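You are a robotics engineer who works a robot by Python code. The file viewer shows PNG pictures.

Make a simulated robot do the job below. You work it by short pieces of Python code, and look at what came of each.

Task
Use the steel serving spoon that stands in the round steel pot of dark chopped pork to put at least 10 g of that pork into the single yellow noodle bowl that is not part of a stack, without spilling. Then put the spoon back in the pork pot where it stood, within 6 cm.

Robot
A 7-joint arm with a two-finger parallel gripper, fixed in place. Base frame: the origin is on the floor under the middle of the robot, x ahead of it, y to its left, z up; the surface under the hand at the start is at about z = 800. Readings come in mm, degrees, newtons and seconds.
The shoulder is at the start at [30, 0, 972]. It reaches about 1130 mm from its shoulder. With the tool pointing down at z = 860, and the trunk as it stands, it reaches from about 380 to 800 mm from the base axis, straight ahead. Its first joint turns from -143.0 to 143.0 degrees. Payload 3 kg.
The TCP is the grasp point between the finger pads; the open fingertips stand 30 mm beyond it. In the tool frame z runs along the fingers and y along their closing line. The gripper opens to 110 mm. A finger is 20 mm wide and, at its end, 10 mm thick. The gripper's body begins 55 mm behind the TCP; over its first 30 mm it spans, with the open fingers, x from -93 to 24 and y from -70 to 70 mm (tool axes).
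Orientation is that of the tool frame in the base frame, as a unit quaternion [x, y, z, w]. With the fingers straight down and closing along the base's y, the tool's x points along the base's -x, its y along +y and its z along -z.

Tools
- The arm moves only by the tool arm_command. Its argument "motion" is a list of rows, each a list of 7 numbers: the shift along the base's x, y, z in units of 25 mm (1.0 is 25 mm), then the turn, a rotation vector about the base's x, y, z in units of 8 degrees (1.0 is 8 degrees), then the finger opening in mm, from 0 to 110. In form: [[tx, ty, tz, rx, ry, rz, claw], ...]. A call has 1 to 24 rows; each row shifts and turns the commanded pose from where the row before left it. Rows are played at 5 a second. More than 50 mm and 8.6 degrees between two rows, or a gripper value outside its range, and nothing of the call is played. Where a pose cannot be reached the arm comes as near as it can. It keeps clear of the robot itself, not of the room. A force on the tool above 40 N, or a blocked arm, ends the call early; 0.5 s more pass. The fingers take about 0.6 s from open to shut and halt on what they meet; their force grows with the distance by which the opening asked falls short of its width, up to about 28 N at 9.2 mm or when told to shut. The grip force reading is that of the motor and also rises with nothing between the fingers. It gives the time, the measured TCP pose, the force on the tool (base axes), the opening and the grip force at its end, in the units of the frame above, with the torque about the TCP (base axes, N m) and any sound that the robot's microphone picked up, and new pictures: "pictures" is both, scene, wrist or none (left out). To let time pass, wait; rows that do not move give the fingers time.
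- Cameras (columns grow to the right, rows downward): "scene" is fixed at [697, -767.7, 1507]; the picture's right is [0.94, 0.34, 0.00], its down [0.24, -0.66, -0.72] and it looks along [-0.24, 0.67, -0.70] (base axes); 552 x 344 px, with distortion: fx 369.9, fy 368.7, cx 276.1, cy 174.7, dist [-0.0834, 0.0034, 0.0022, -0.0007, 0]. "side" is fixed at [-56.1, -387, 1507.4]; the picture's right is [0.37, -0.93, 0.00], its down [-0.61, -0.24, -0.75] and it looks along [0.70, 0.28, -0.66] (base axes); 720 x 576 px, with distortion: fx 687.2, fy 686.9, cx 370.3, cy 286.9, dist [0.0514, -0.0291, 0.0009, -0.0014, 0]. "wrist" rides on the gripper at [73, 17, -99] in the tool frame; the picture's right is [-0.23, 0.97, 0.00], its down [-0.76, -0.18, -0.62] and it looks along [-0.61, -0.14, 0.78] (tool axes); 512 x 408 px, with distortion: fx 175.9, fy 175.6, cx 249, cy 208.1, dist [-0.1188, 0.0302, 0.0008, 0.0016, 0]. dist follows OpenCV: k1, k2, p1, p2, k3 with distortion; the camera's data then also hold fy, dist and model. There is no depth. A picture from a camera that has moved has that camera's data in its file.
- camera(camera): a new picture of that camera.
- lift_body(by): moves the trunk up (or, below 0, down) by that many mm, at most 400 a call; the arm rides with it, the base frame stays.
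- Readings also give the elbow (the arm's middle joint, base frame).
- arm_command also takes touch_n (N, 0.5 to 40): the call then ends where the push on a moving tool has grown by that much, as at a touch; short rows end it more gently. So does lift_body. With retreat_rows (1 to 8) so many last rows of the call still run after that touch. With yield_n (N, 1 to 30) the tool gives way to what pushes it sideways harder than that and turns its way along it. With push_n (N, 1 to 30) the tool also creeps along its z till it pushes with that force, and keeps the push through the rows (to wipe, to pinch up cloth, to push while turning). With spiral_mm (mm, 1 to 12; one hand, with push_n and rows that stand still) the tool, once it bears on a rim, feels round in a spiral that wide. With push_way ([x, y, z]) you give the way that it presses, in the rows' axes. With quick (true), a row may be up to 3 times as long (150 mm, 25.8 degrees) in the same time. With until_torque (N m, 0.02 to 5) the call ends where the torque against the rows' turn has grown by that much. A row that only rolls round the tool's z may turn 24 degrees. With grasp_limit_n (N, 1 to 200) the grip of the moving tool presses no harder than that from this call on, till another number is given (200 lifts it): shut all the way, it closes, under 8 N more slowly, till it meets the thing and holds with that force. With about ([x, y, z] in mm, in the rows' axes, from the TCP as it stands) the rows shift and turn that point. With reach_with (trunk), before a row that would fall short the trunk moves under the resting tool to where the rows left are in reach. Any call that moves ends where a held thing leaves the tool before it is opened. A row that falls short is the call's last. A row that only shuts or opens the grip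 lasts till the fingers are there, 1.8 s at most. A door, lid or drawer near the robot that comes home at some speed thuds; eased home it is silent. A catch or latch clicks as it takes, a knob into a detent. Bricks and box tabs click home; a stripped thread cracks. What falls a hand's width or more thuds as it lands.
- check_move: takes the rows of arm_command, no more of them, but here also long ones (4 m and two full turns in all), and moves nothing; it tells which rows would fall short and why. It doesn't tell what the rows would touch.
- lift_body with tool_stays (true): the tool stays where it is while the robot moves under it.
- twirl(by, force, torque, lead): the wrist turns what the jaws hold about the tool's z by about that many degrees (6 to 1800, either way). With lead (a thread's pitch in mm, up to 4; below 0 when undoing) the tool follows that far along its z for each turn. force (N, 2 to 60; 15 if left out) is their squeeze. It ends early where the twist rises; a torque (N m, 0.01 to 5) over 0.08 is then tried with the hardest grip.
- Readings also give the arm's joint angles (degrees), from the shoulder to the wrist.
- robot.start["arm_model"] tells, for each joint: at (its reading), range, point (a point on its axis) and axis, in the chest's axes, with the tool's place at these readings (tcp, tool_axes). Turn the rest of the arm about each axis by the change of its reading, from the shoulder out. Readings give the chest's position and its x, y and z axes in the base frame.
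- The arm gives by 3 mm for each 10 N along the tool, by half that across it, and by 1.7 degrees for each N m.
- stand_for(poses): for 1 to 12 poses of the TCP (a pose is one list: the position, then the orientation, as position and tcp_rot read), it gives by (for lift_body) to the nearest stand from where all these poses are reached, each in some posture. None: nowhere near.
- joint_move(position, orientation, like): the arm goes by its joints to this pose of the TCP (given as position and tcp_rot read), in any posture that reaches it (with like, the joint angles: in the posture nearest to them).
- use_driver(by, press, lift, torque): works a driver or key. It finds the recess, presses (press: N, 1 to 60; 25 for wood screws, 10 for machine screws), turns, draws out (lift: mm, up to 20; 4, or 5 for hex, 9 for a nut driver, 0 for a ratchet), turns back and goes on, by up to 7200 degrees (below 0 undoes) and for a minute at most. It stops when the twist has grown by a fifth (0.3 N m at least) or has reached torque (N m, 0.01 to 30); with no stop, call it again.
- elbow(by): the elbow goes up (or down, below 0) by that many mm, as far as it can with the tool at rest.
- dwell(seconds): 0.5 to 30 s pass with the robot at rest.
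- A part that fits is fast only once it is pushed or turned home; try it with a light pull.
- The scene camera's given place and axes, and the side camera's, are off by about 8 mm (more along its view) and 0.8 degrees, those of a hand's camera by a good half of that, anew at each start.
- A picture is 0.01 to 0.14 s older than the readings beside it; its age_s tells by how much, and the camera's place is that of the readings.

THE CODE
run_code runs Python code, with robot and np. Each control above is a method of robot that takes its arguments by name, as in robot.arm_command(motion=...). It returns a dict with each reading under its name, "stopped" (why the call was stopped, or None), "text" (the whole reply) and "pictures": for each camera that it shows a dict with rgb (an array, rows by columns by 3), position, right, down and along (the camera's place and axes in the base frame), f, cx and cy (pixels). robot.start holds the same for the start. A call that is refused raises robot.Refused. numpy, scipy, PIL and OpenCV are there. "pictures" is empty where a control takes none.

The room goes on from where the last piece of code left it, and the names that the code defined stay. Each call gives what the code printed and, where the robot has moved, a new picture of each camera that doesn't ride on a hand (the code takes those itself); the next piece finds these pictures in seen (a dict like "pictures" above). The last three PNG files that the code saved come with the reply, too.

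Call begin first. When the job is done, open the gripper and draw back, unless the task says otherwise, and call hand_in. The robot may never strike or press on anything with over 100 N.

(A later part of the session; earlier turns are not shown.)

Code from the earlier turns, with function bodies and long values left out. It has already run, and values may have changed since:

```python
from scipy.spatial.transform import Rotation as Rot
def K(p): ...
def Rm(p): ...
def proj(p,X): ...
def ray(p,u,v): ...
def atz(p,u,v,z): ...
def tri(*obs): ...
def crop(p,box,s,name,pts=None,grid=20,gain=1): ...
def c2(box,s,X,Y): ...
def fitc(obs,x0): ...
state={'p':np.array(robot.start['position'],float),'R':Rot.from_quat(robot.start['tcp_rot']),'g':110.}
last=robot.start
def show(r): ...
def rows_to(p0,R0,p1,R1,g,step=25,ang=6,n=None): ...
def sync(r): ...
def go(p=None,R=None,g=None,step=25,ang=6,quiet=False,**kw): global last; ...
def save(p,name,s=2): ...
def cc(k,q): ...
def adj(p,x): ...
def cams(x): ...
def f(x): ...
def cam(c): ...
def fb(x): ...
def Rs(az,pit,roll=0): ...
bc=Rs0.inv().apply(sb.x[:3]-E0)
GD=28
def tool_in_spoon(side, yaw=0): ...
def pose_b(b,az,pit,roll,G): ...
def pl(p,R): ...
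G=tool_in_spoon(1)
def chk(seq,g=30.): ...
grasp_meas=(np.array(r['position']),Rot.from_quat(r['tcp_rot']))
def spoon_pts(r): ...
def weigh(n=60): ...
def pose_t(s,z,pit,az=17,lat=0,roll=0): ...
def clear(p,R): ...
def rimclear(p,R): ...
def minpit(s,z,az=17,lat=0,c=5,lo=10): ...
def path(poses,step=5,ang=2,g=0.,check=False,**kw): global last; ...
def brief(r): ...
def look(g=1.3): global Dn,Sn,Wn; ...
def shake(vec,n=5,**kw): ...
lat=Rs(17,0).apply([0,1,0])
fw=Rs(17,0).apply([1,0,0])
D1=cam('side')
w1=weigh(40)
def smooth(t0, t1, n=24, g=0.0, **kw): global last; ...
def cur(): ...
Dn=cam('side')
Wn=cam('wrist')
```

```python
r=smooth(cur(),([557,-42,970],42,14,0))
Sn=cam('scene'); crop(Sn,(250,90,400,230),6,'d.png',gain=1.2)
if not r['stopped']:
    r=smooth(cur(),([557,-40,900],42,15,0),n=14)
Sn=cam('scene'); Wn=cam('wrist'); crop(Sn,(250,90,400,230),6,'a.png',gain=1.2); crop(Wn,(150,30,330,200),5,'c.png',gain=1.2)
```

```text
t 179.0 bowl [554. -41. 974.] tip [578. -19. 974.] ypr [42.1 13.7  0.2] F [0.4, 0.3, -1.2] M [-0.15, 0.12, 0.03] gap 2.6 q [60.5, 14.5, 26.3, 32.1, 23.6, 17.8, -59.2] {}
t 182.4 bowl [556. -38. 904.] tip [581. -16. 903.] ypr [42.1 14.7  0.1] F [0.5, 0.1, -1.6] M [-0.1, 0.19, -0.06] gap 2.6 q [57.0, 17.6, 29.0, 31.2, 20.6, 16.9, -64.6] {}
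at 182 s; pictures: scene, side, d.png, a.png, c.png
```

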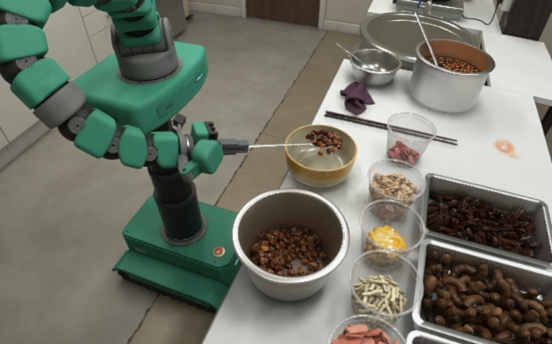

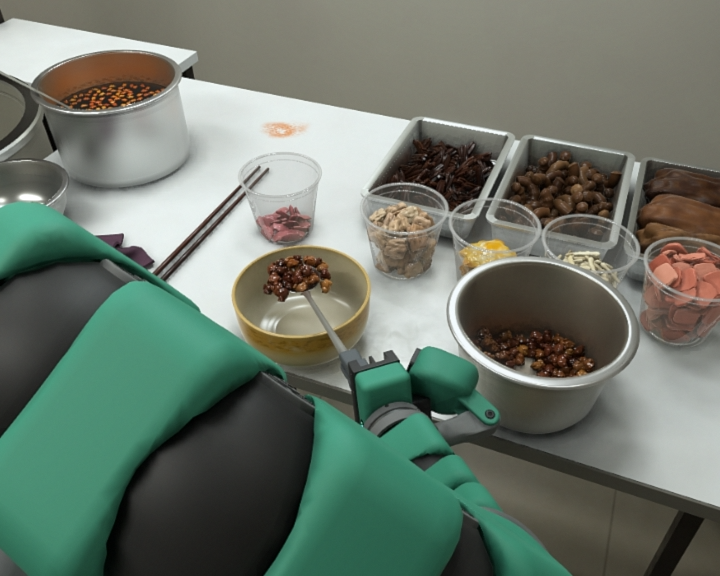

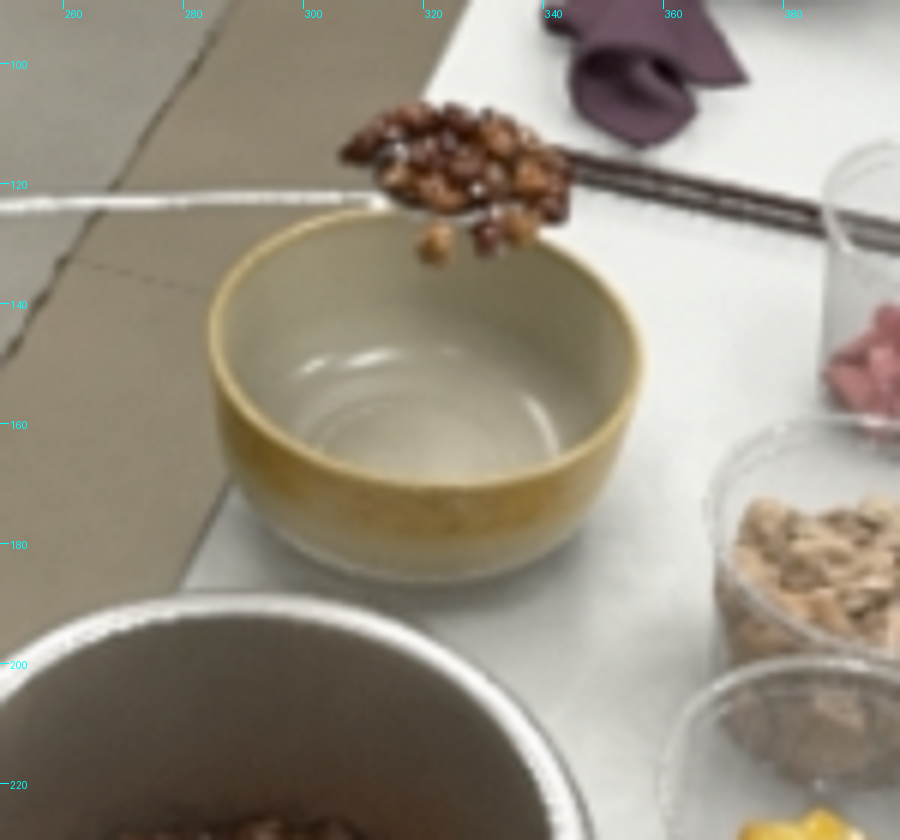

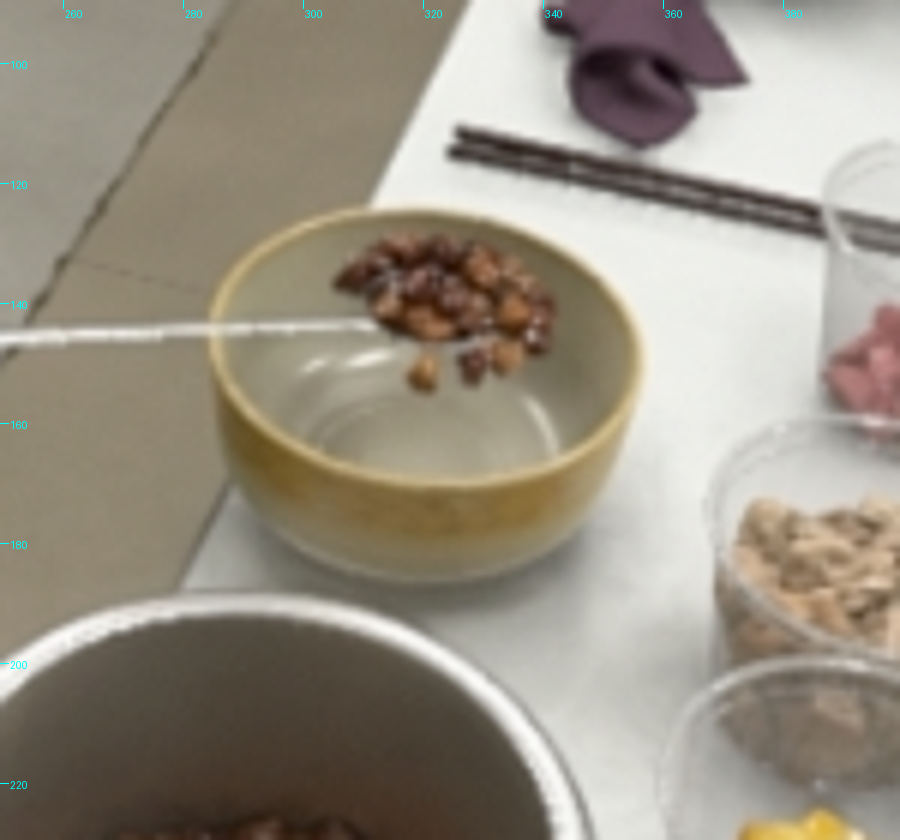

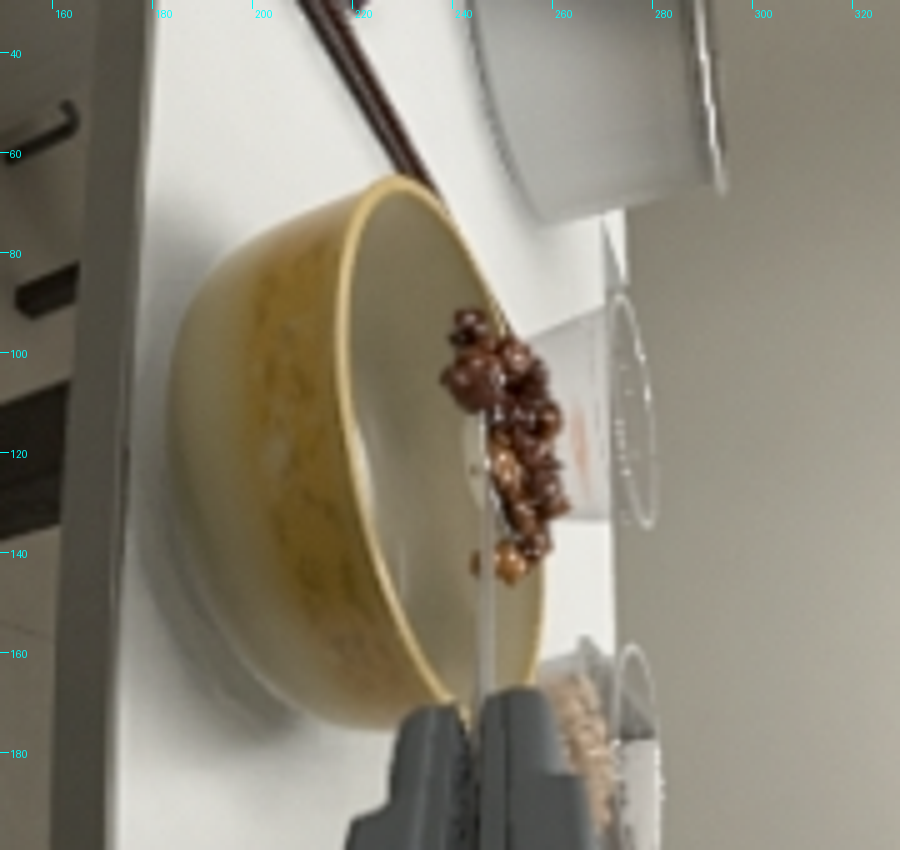

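```python
r=smooth(cur(),([550,-42,866],42,28,0),n=14)
r=smooth(cur(),([548,-39,864],42,32,60),n=20)
Sn=cam('scene'); crop(Sn,(250,90,400,230),6,'d.png',gain=1.2)
r=smooth(cur(),([547,-38,866],42,32,115),n=18)
robot.dwell(seconds=1)
Sn=cam('scene'); Wn=cam('wrist'); crop(Sn,(250,90,400,230),6,'a.png',gain=1.2); crop(Wn,(150,30,350,200),5,'c.png',gain=1.2)
```

```text
t 185.3 bowl [551. -41. 870.] tip [574. -19. 862.] ypr [42.3 27.7  0.5] F [0.2, -0.3, -0.5] M [-0.12, 0.12, 0.03] gap 2.6 q [57.6, 14.0, 22.3, 33.3, 29.8, 12.9, -61.6] {}
t 189.8 bowl [550. -38. 867.] tip [576. -24. 853.] ypr [41.7 31.7 60.1] F [-0.1, 1.1, -1.9] M [-0.06, 0.06, 0.02] gap 2.4 q [58.3, 12.0, 12.4, 34.6, 53.8, 14.2, -13.7] {}
t 194.2 bowl [549. -37. 870.] tip [572. -25. 850.] ypr [ 41.8  32.  115. ] F [0.8, 0.7, -0.6] M [-0.07, 0.07, 0.02] gap 2.2 q [59.3, 11.2, 2.8, 34.8, 69.9, 18.6, 34.9] {}
at 195 s; pictures: scene, side, d.png, a.png, c.png
```

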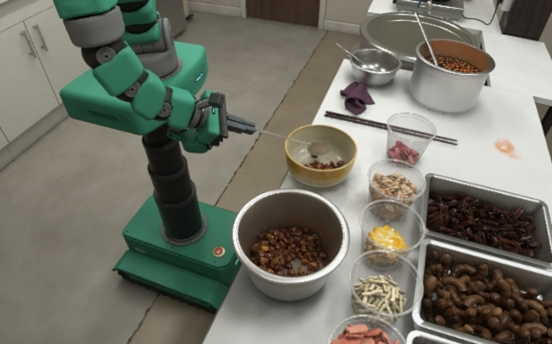

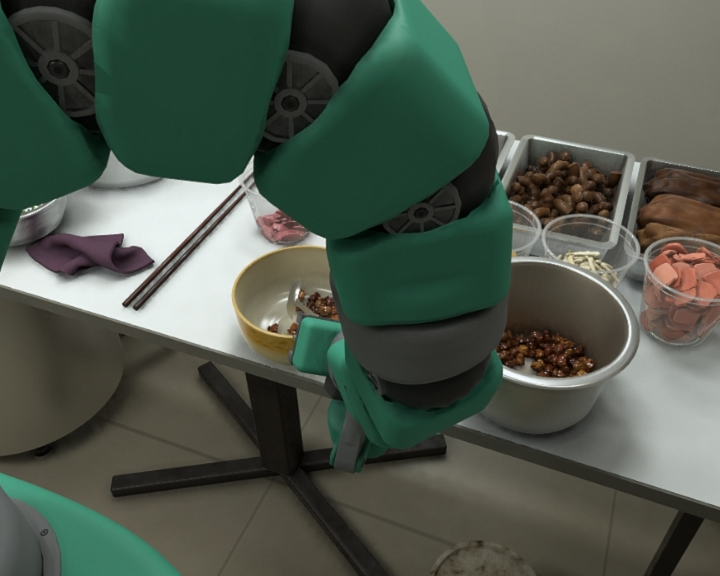

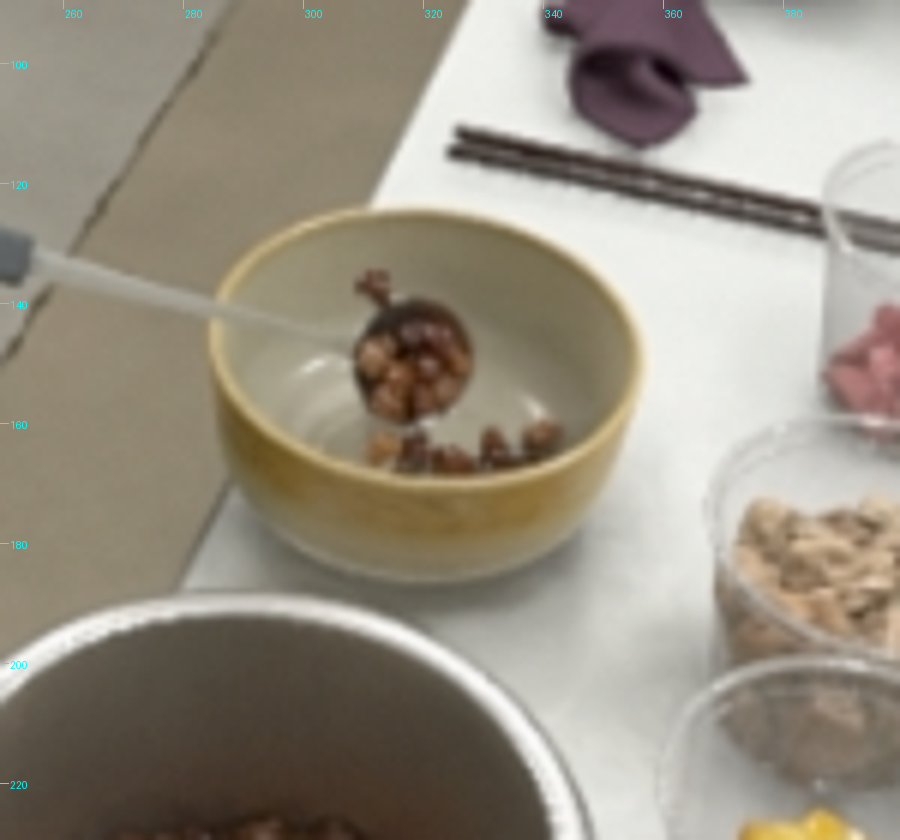

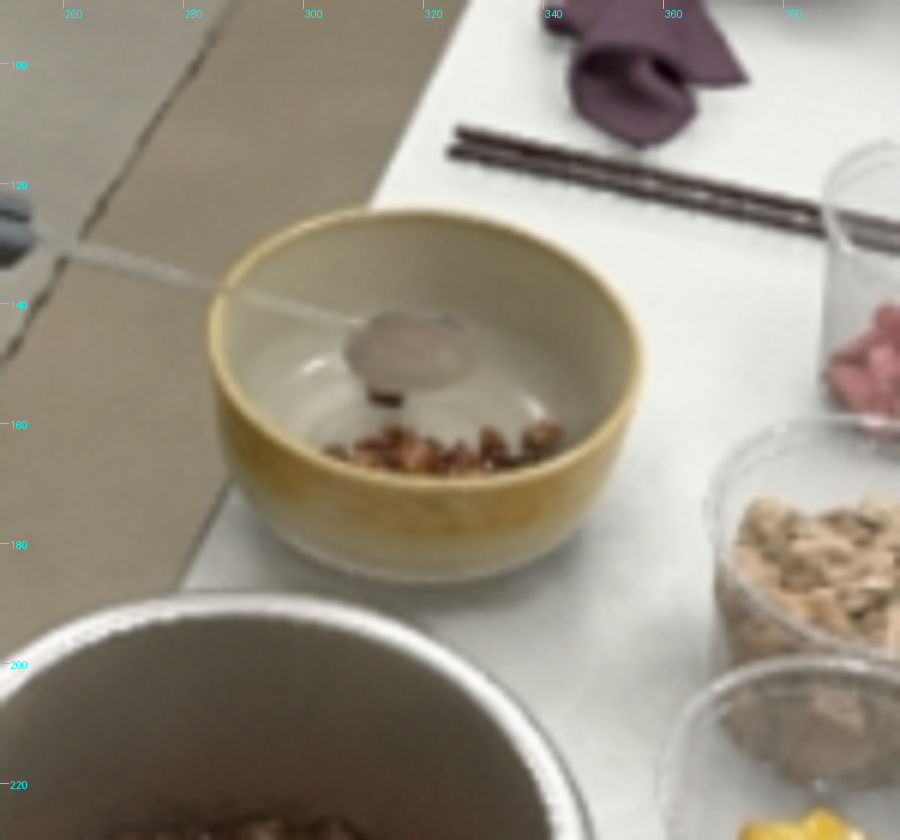

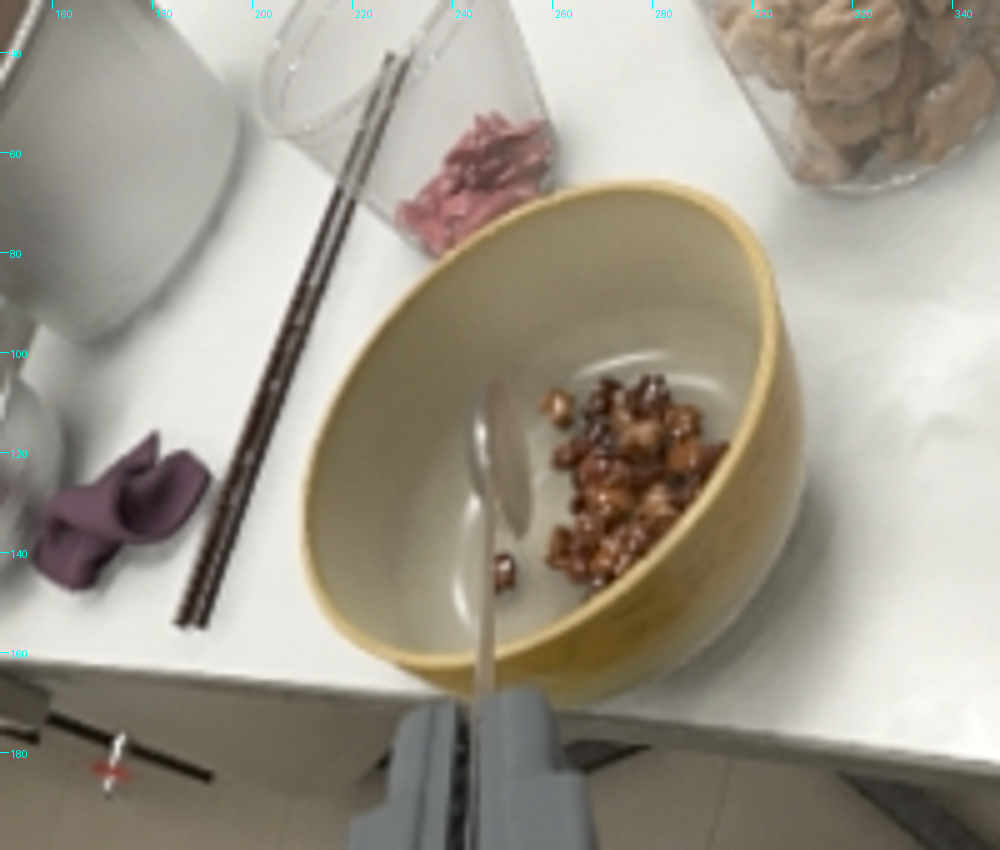

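```python
print('single piece',tri((Sn,*c2((250,90),6,385,395)),(Wn,*c2((150,30),5,503,571))))
r=smooth(cur(),([550,-42,880],42,28,0),n=24)
r=smooth(cur(),([557,-42,935],42,14,0),n=14)
w2=weigh(40); print('delivered about',w1-w2)
Sn=cam('scene'); Dn=cam('side'); Wn=cam('wrist'); crop(Sn,(250,90,400,230),6,'a.png',gain=1.2); crop(Dn,(210,200,470,400),4,'b.png',gain=1.2); crop(Wn,(150,30,350,200),5,'c.png',gain=1.2)
```

```text
single piece (array([532.49,  -1.17, 812.73]), [2.2, 2.2])
t 200.4 bowl [551. -40. 883.] tip [574. -19. 875.] ypr [42.3 27.8  0.4] F [0.4, 0.6, -1.0] M [-0.01, 0.07, 0.01] gap 2.2 q [57.7, 13.2, 21.6, 33.4, 30.3, 13.2, -59.9] {}
t 203.4 bowl [557. -41. 938.] tip [581. -19. 937.] ypr [42.1 13.9  0.2] F [-0.7, -0.2, -0.3] M [-0.07, 0.06, 0.0] gap 2.2 q [59.6, 16.3, 25.4, 31.6, 26.9, 17.9, -65.3] {}
Fz -0.467+-0.032  moment as grams at the bowl 36.0 +- 1.2
delivered about 51.17791707107248
at 224 s; pictures: scene, side, a.png, b.png, c.png
```

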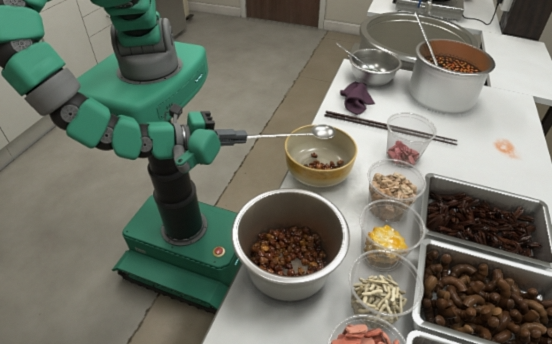

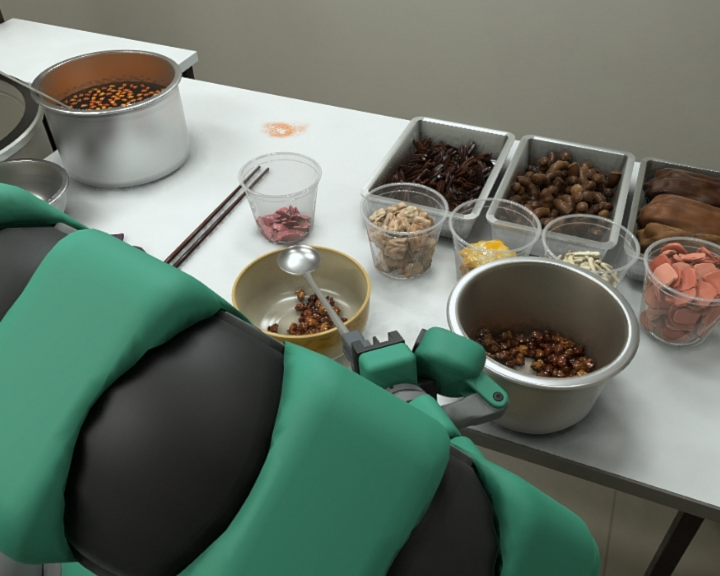

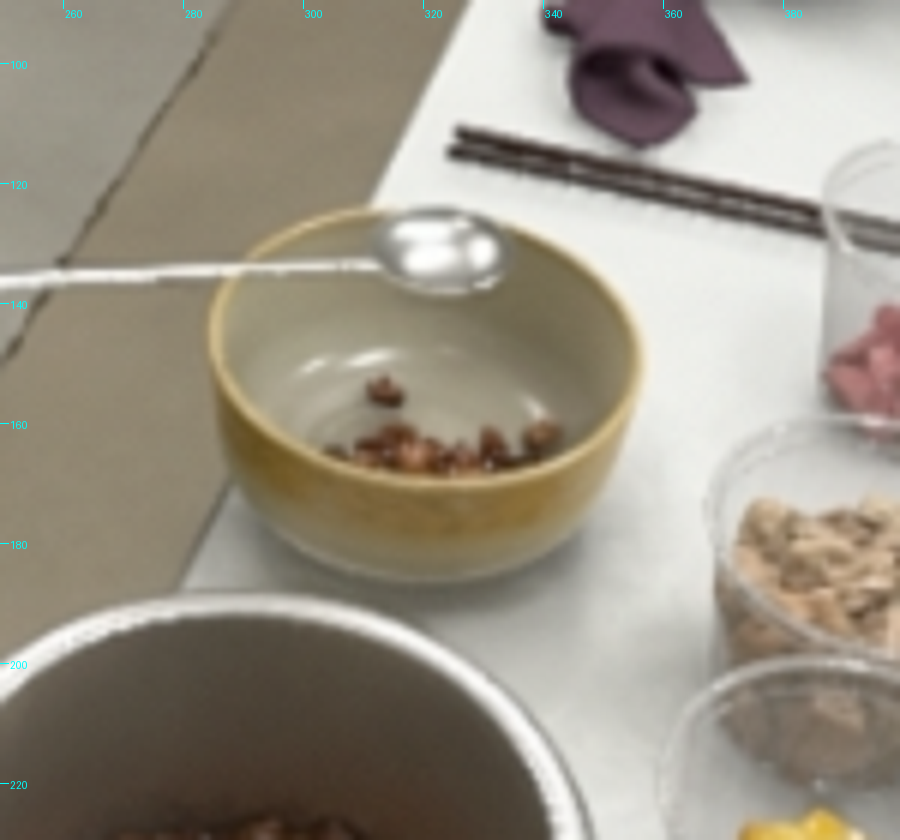

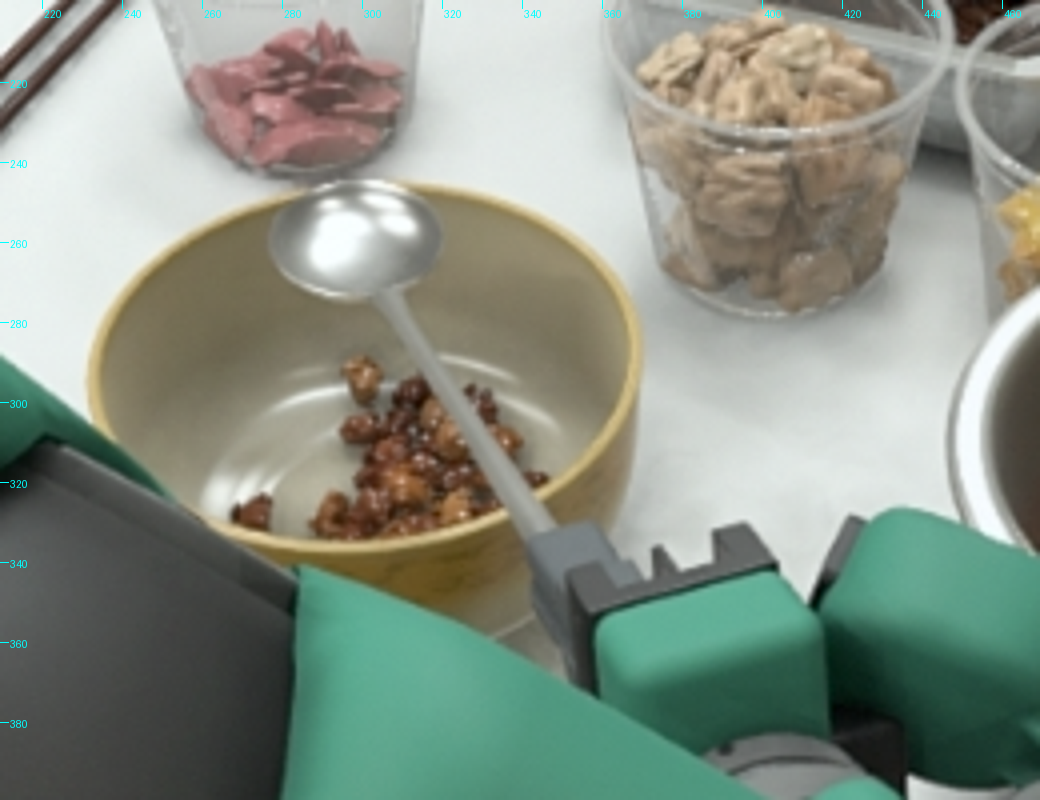

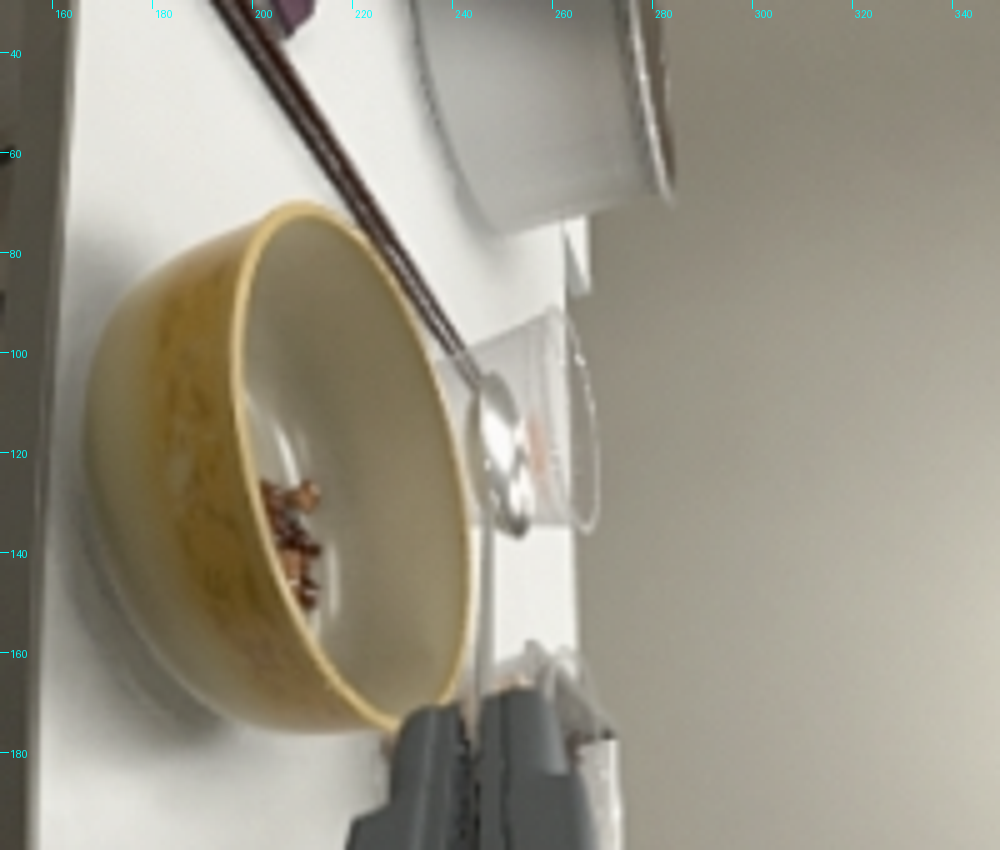

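```python
smooth(cur(),([557,-42,972],42,14,0),n=8)
smooth(cur(),([578,-355,972],28,14,0),n=24)
LAT=-19
kb=[(25,865),(22,835),(28,814),(45,811),(60,811),(70,811)]
kb=[(s_,z,minpit(s_,z,17,LAT,c=5)) for s_,z in kb]
for k in kb: print(k,clear(*pose_t(*k,17,LAT)))
chk([pose_t(35,930,30,17,LAT)]+[pose_t(*k,17,LAT) for k in kb],g=0.)
path([pose_t(35,930,30,17,LAT),pose_t(25,865,48,17,LAT)],step=8,ang=2.5)
print(np.array(last['position'])-state['p'])
look()
```

```text
t 225.7 bowl [557. -40. 976.] tip [581. -19. 975.] ypr [42.1 13.9  0.2] F [-1.4, 0.7, -0.3] M [-0.04, 0.06, -0.01] gap 2.2 q [61.2, 14.4, 24.2, 32.2, 27.9, 18.2, -61.5] {}
t 230.8 bowl [ 578. -352.  975.] tip [ 607. -337.  974.] ypr [28.2 14.   0.3] F [-0.4, 0.3, -0.3] M [-0.05, 0.06, 0.02] gap 2.2 q [53.9, 19.9, 25.1, 17.6, 37.5, 29.9, -45.9] {}
(25, 865, np.float64(37.5)) floor 58.5 wall 43.8 rim 5.3
(22, 835, np.float64(47.5)) floor 30.9 wall 40.8 rim 6.1
(28, 814, np.float64(50.5)) floor 10.3 wall 38.3 rim 5.2
(45, 811, np.float64(47.0)) floor 6.9 wall 30.5 rim 5.2
(60, 811, np.float64(44.0)) floor 6.2 wall 18.9 rim 6.0
(70, 811, np.float64(42.0)) floor 5.7 wall 10.0 rim 5.9
every row is in reach
t 235.1 bowl [ 580. -376.  885.] tip [ 605. -368.  866.] ypr [16.8 48.  -0.1] F [0.6, 0.0, 0.2] M [-0.02, 0.06, -0.03] gap 2.2 q [57.2, 12.1, 10.7, 24.5, 35.0, 15.7, -22.3] {}
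[0.31 1.44 1.23]
at 235 s; pictures: scene, side, a.png, b.png, c.png
```

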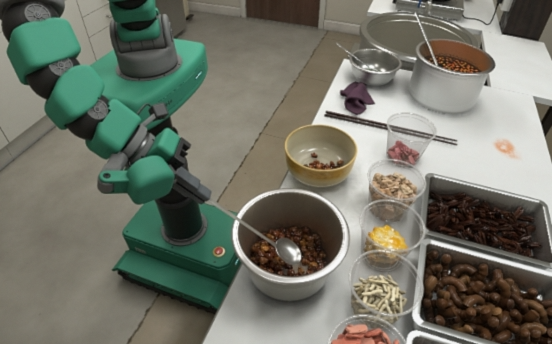

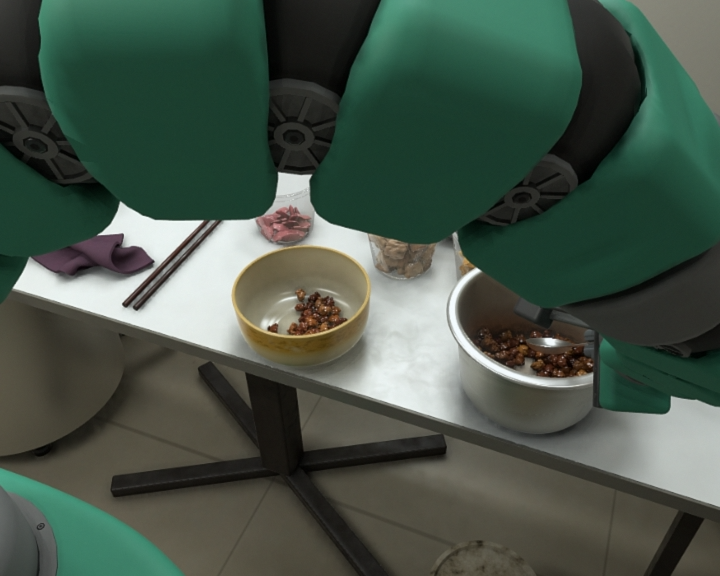

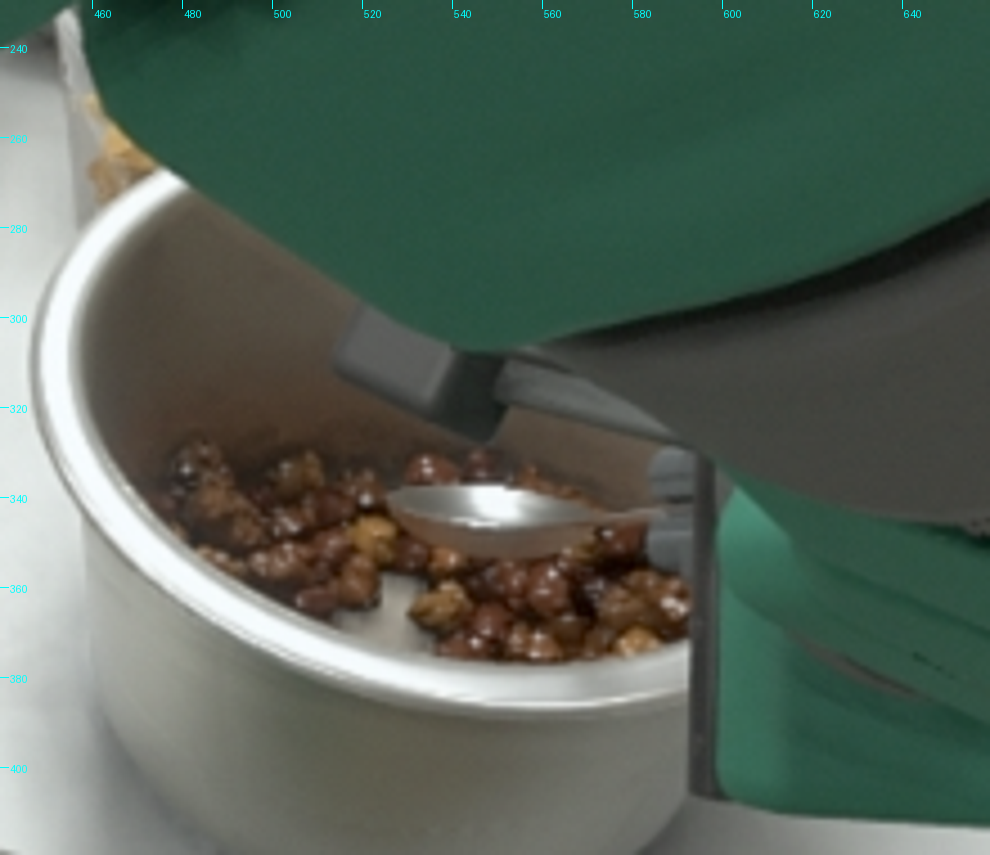

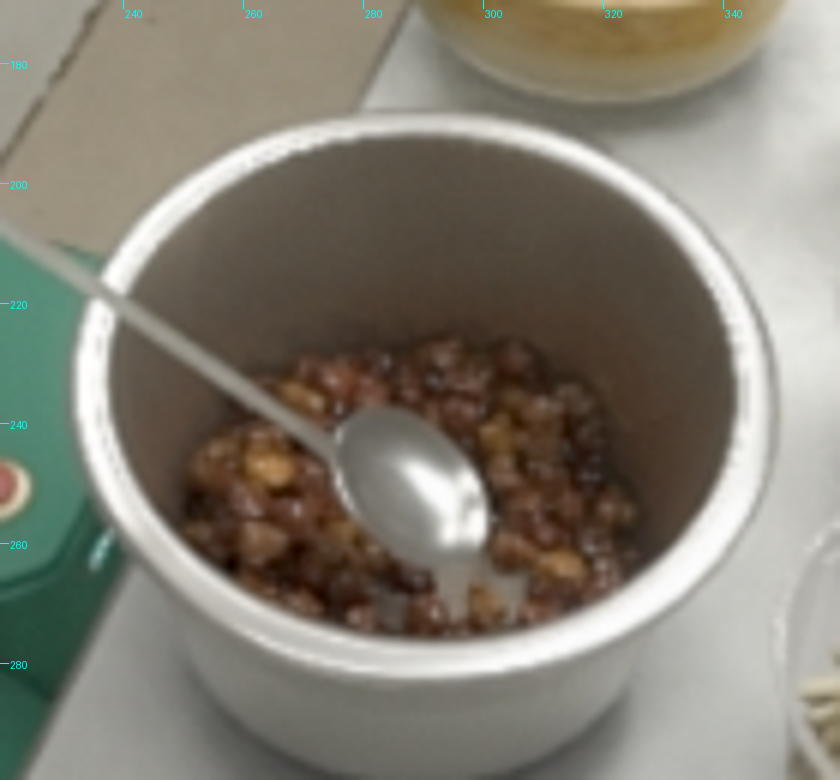

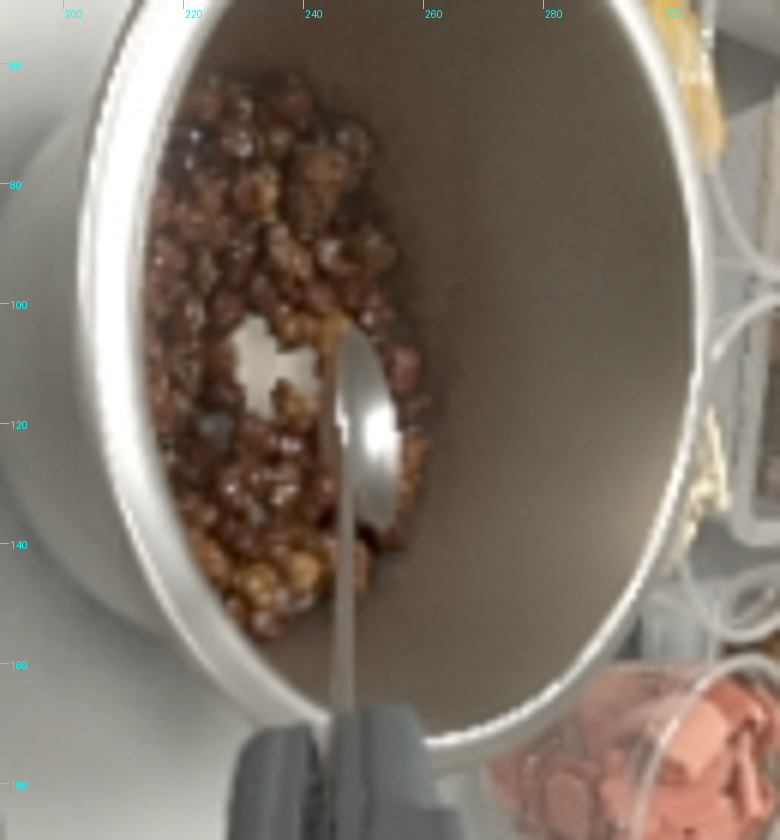

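```python
for k in [(22,835,50)]+kb[2:]:
    r=path([pose_t(*k,17,LAT)],step=3,ang=1.5,touch_n=4)
    if r['stopped'] or np.linalg.norm(r['wrist_force'])>5: break
print(np.array(last['position']),grasp_meas[0])
look()
```

```text
t 237.5 bowl [ 577. -377.  856.] tip [ 602. -369.  837.] ypr [16.9 49.9  0.1] F [0.2, 0.5, -0.4] M [-0.02, 0.04, 0.02] gap 2.2 q [56.2, 12.8, 10.6, 24.5, 34.8, 15.0, -22.6] {}
t 239.5 bowl [ 585. -373.  839.] tip [ 610. -365.  819.] ypr [17.4 49.7  0.3] F [0.2, 0.0, 0.8] M [0.15, -0.25, 0.08] gap 2.2 q [54.6, 13.5, 11.6, 24.5, 34.8, 14.3, -24.0] {}
t 241.2 bowl [ 601. -368.  833.] tip [ 626. -360.  815.] ypr [17.3 46.6  0.5] F [-0.2, 0.2, 2.7] M [0.22, -0.32, 0.15] gap 2.2 q [52.9, 14.1, 14.6, 24.6, 34.7, 13.9, -27.7] {}
t 242.7 bowl [ 611. -366.  831.] tip [ 638. -358.  815.] ypr [17.7 43.7  0.7] F [-0.6, -0.9, 1.0] M [0.17, -0.11, 0.13] gap 2.5 q [51.4, 14.7, 17.3, 24.3, 34.5, 14.0, -31.0] {}
t 244.0 bowl [ 621. -364.  831.] tip [ 648. -355.  815.] ypr [17.  41.8 -0. ] F [-0.5, 0.5, 0.3] M [0.08, 0.0, 0.04] gap 2.5 q [50.1, 15.0, 19.2, 24.3, 34.4, 13.8, -33.5] {}
[ 446.3 -418.1  983.8] [ 447.3 -419.4  968.2]
at 244 s; pictures: scene, side, a.png, b.png, c.png
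```

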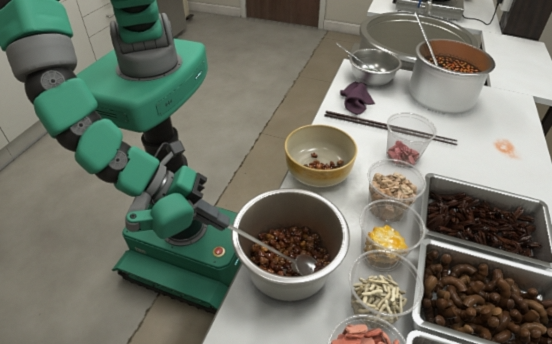

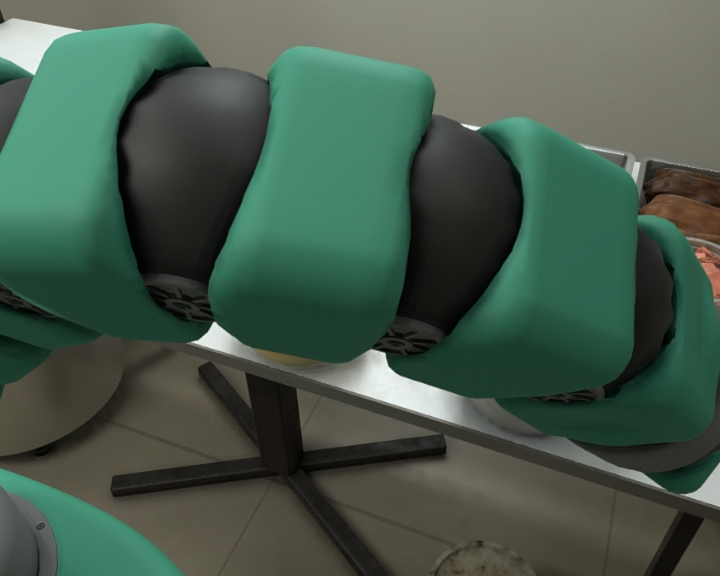

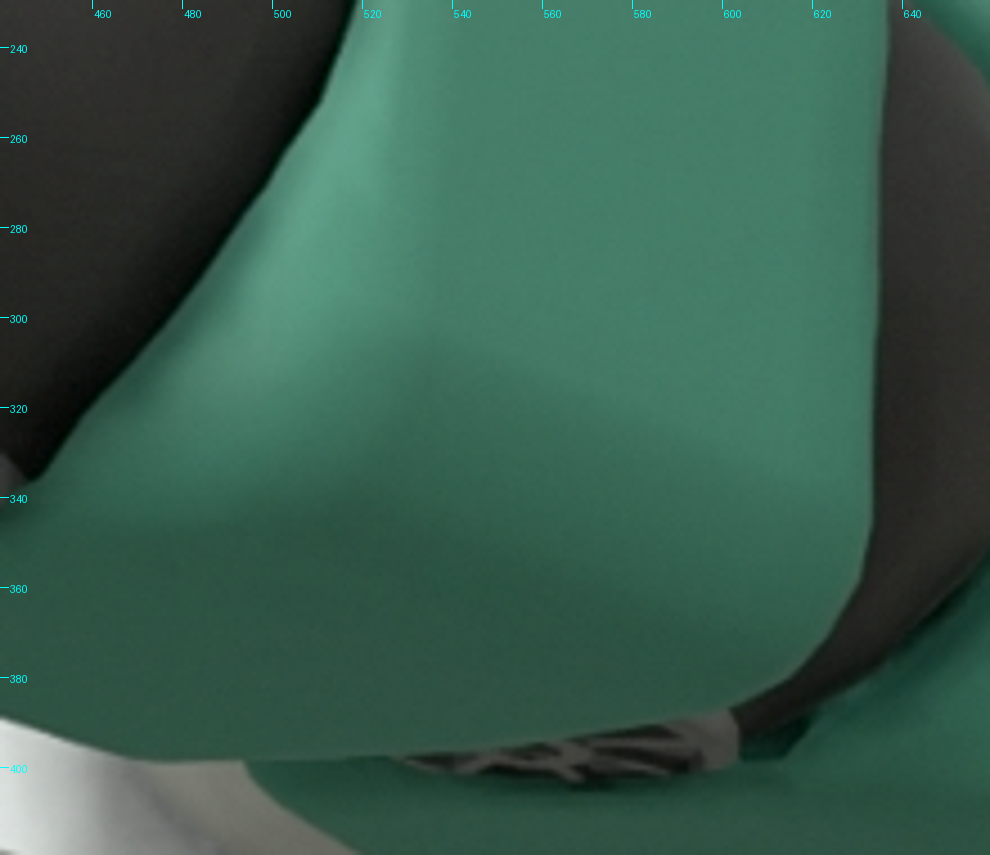

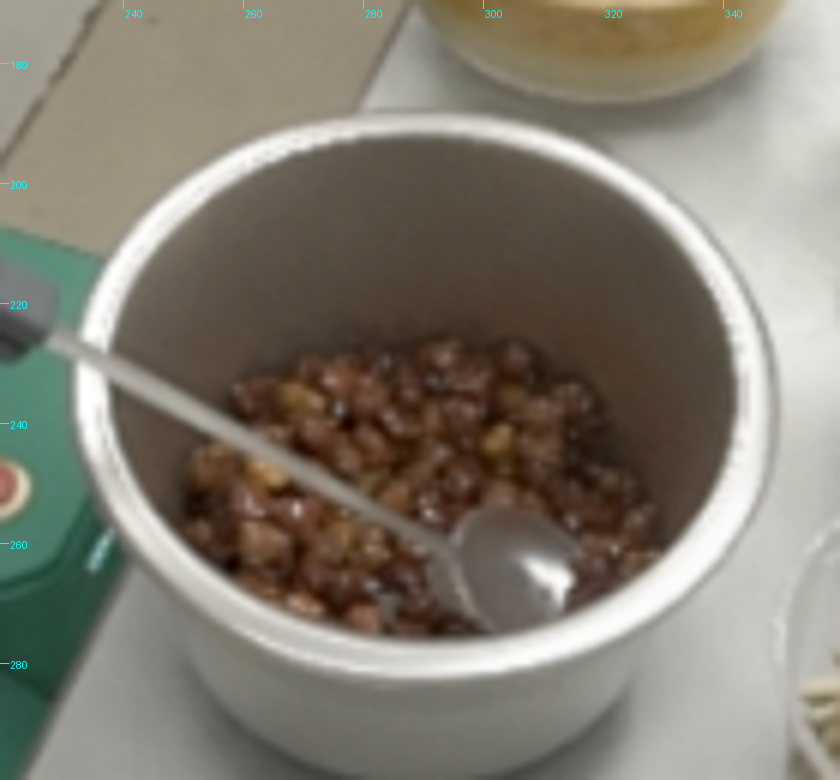

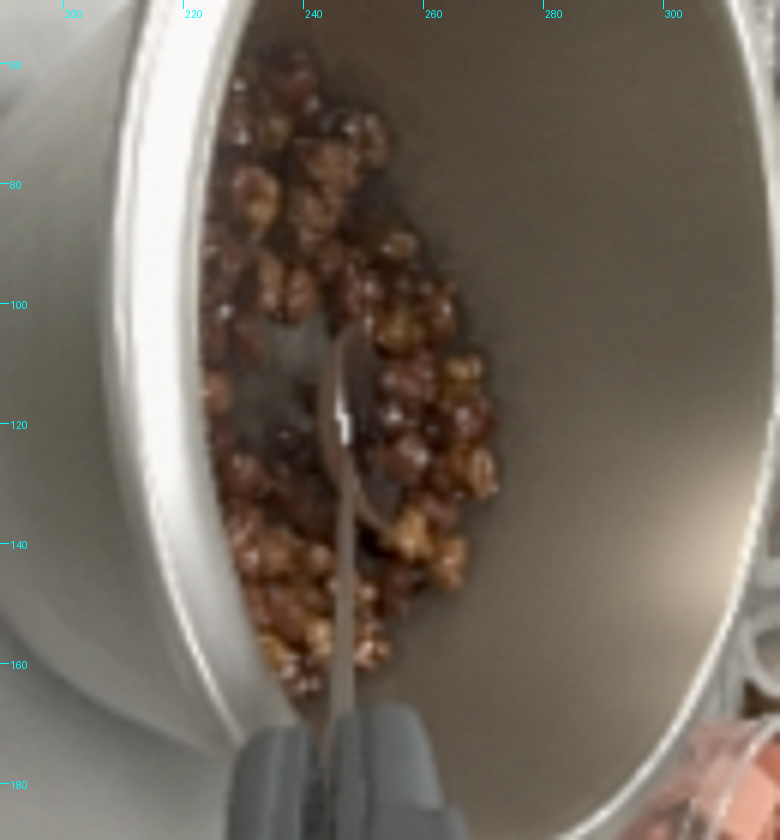

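```python
for k in [(71,811,41),(72,811,40),(72,811,39.4),(72,811,38.9),(72,811,38.4),(72,811,37.9)]:
    path([pose_t(*k,17,LAT)],step=2,ang=.6,touch_n=3)
    r=robot.dwell(seconds=1.5); 
    pm,Rm_=np.array(r['position']),Rot.from_quat(r['tcp_rot'])
    print('   ',k,r['position'],r['mean force'],r['moment'],'rim',round(rimclear(pm,Rm_),1))
    if r['mean force'][2]>1.2 or rimclear(pm,Rm_)<0: break
look()
```

```text
t 248.7 bowl [ 622. -362.  830.] tip [ 649. -354.  815.] ypr [17.  40.9  0.4] F [-2.0, 0.0, 1.4] M [0.08, -0.07, 0.04] gap 2.5 q [49.9, 15.2, 20.3, 24.4, 34.2, 13.7, -34.7] {}
    (71, 811, 41) [445.0, -417.8, 980.5] [-1.22, -0.05, 1.41] [0.08, -0.07, 0.09] rim 6.5
at 250 s; pictures: scene, side, a.png, b.png, c.png
```

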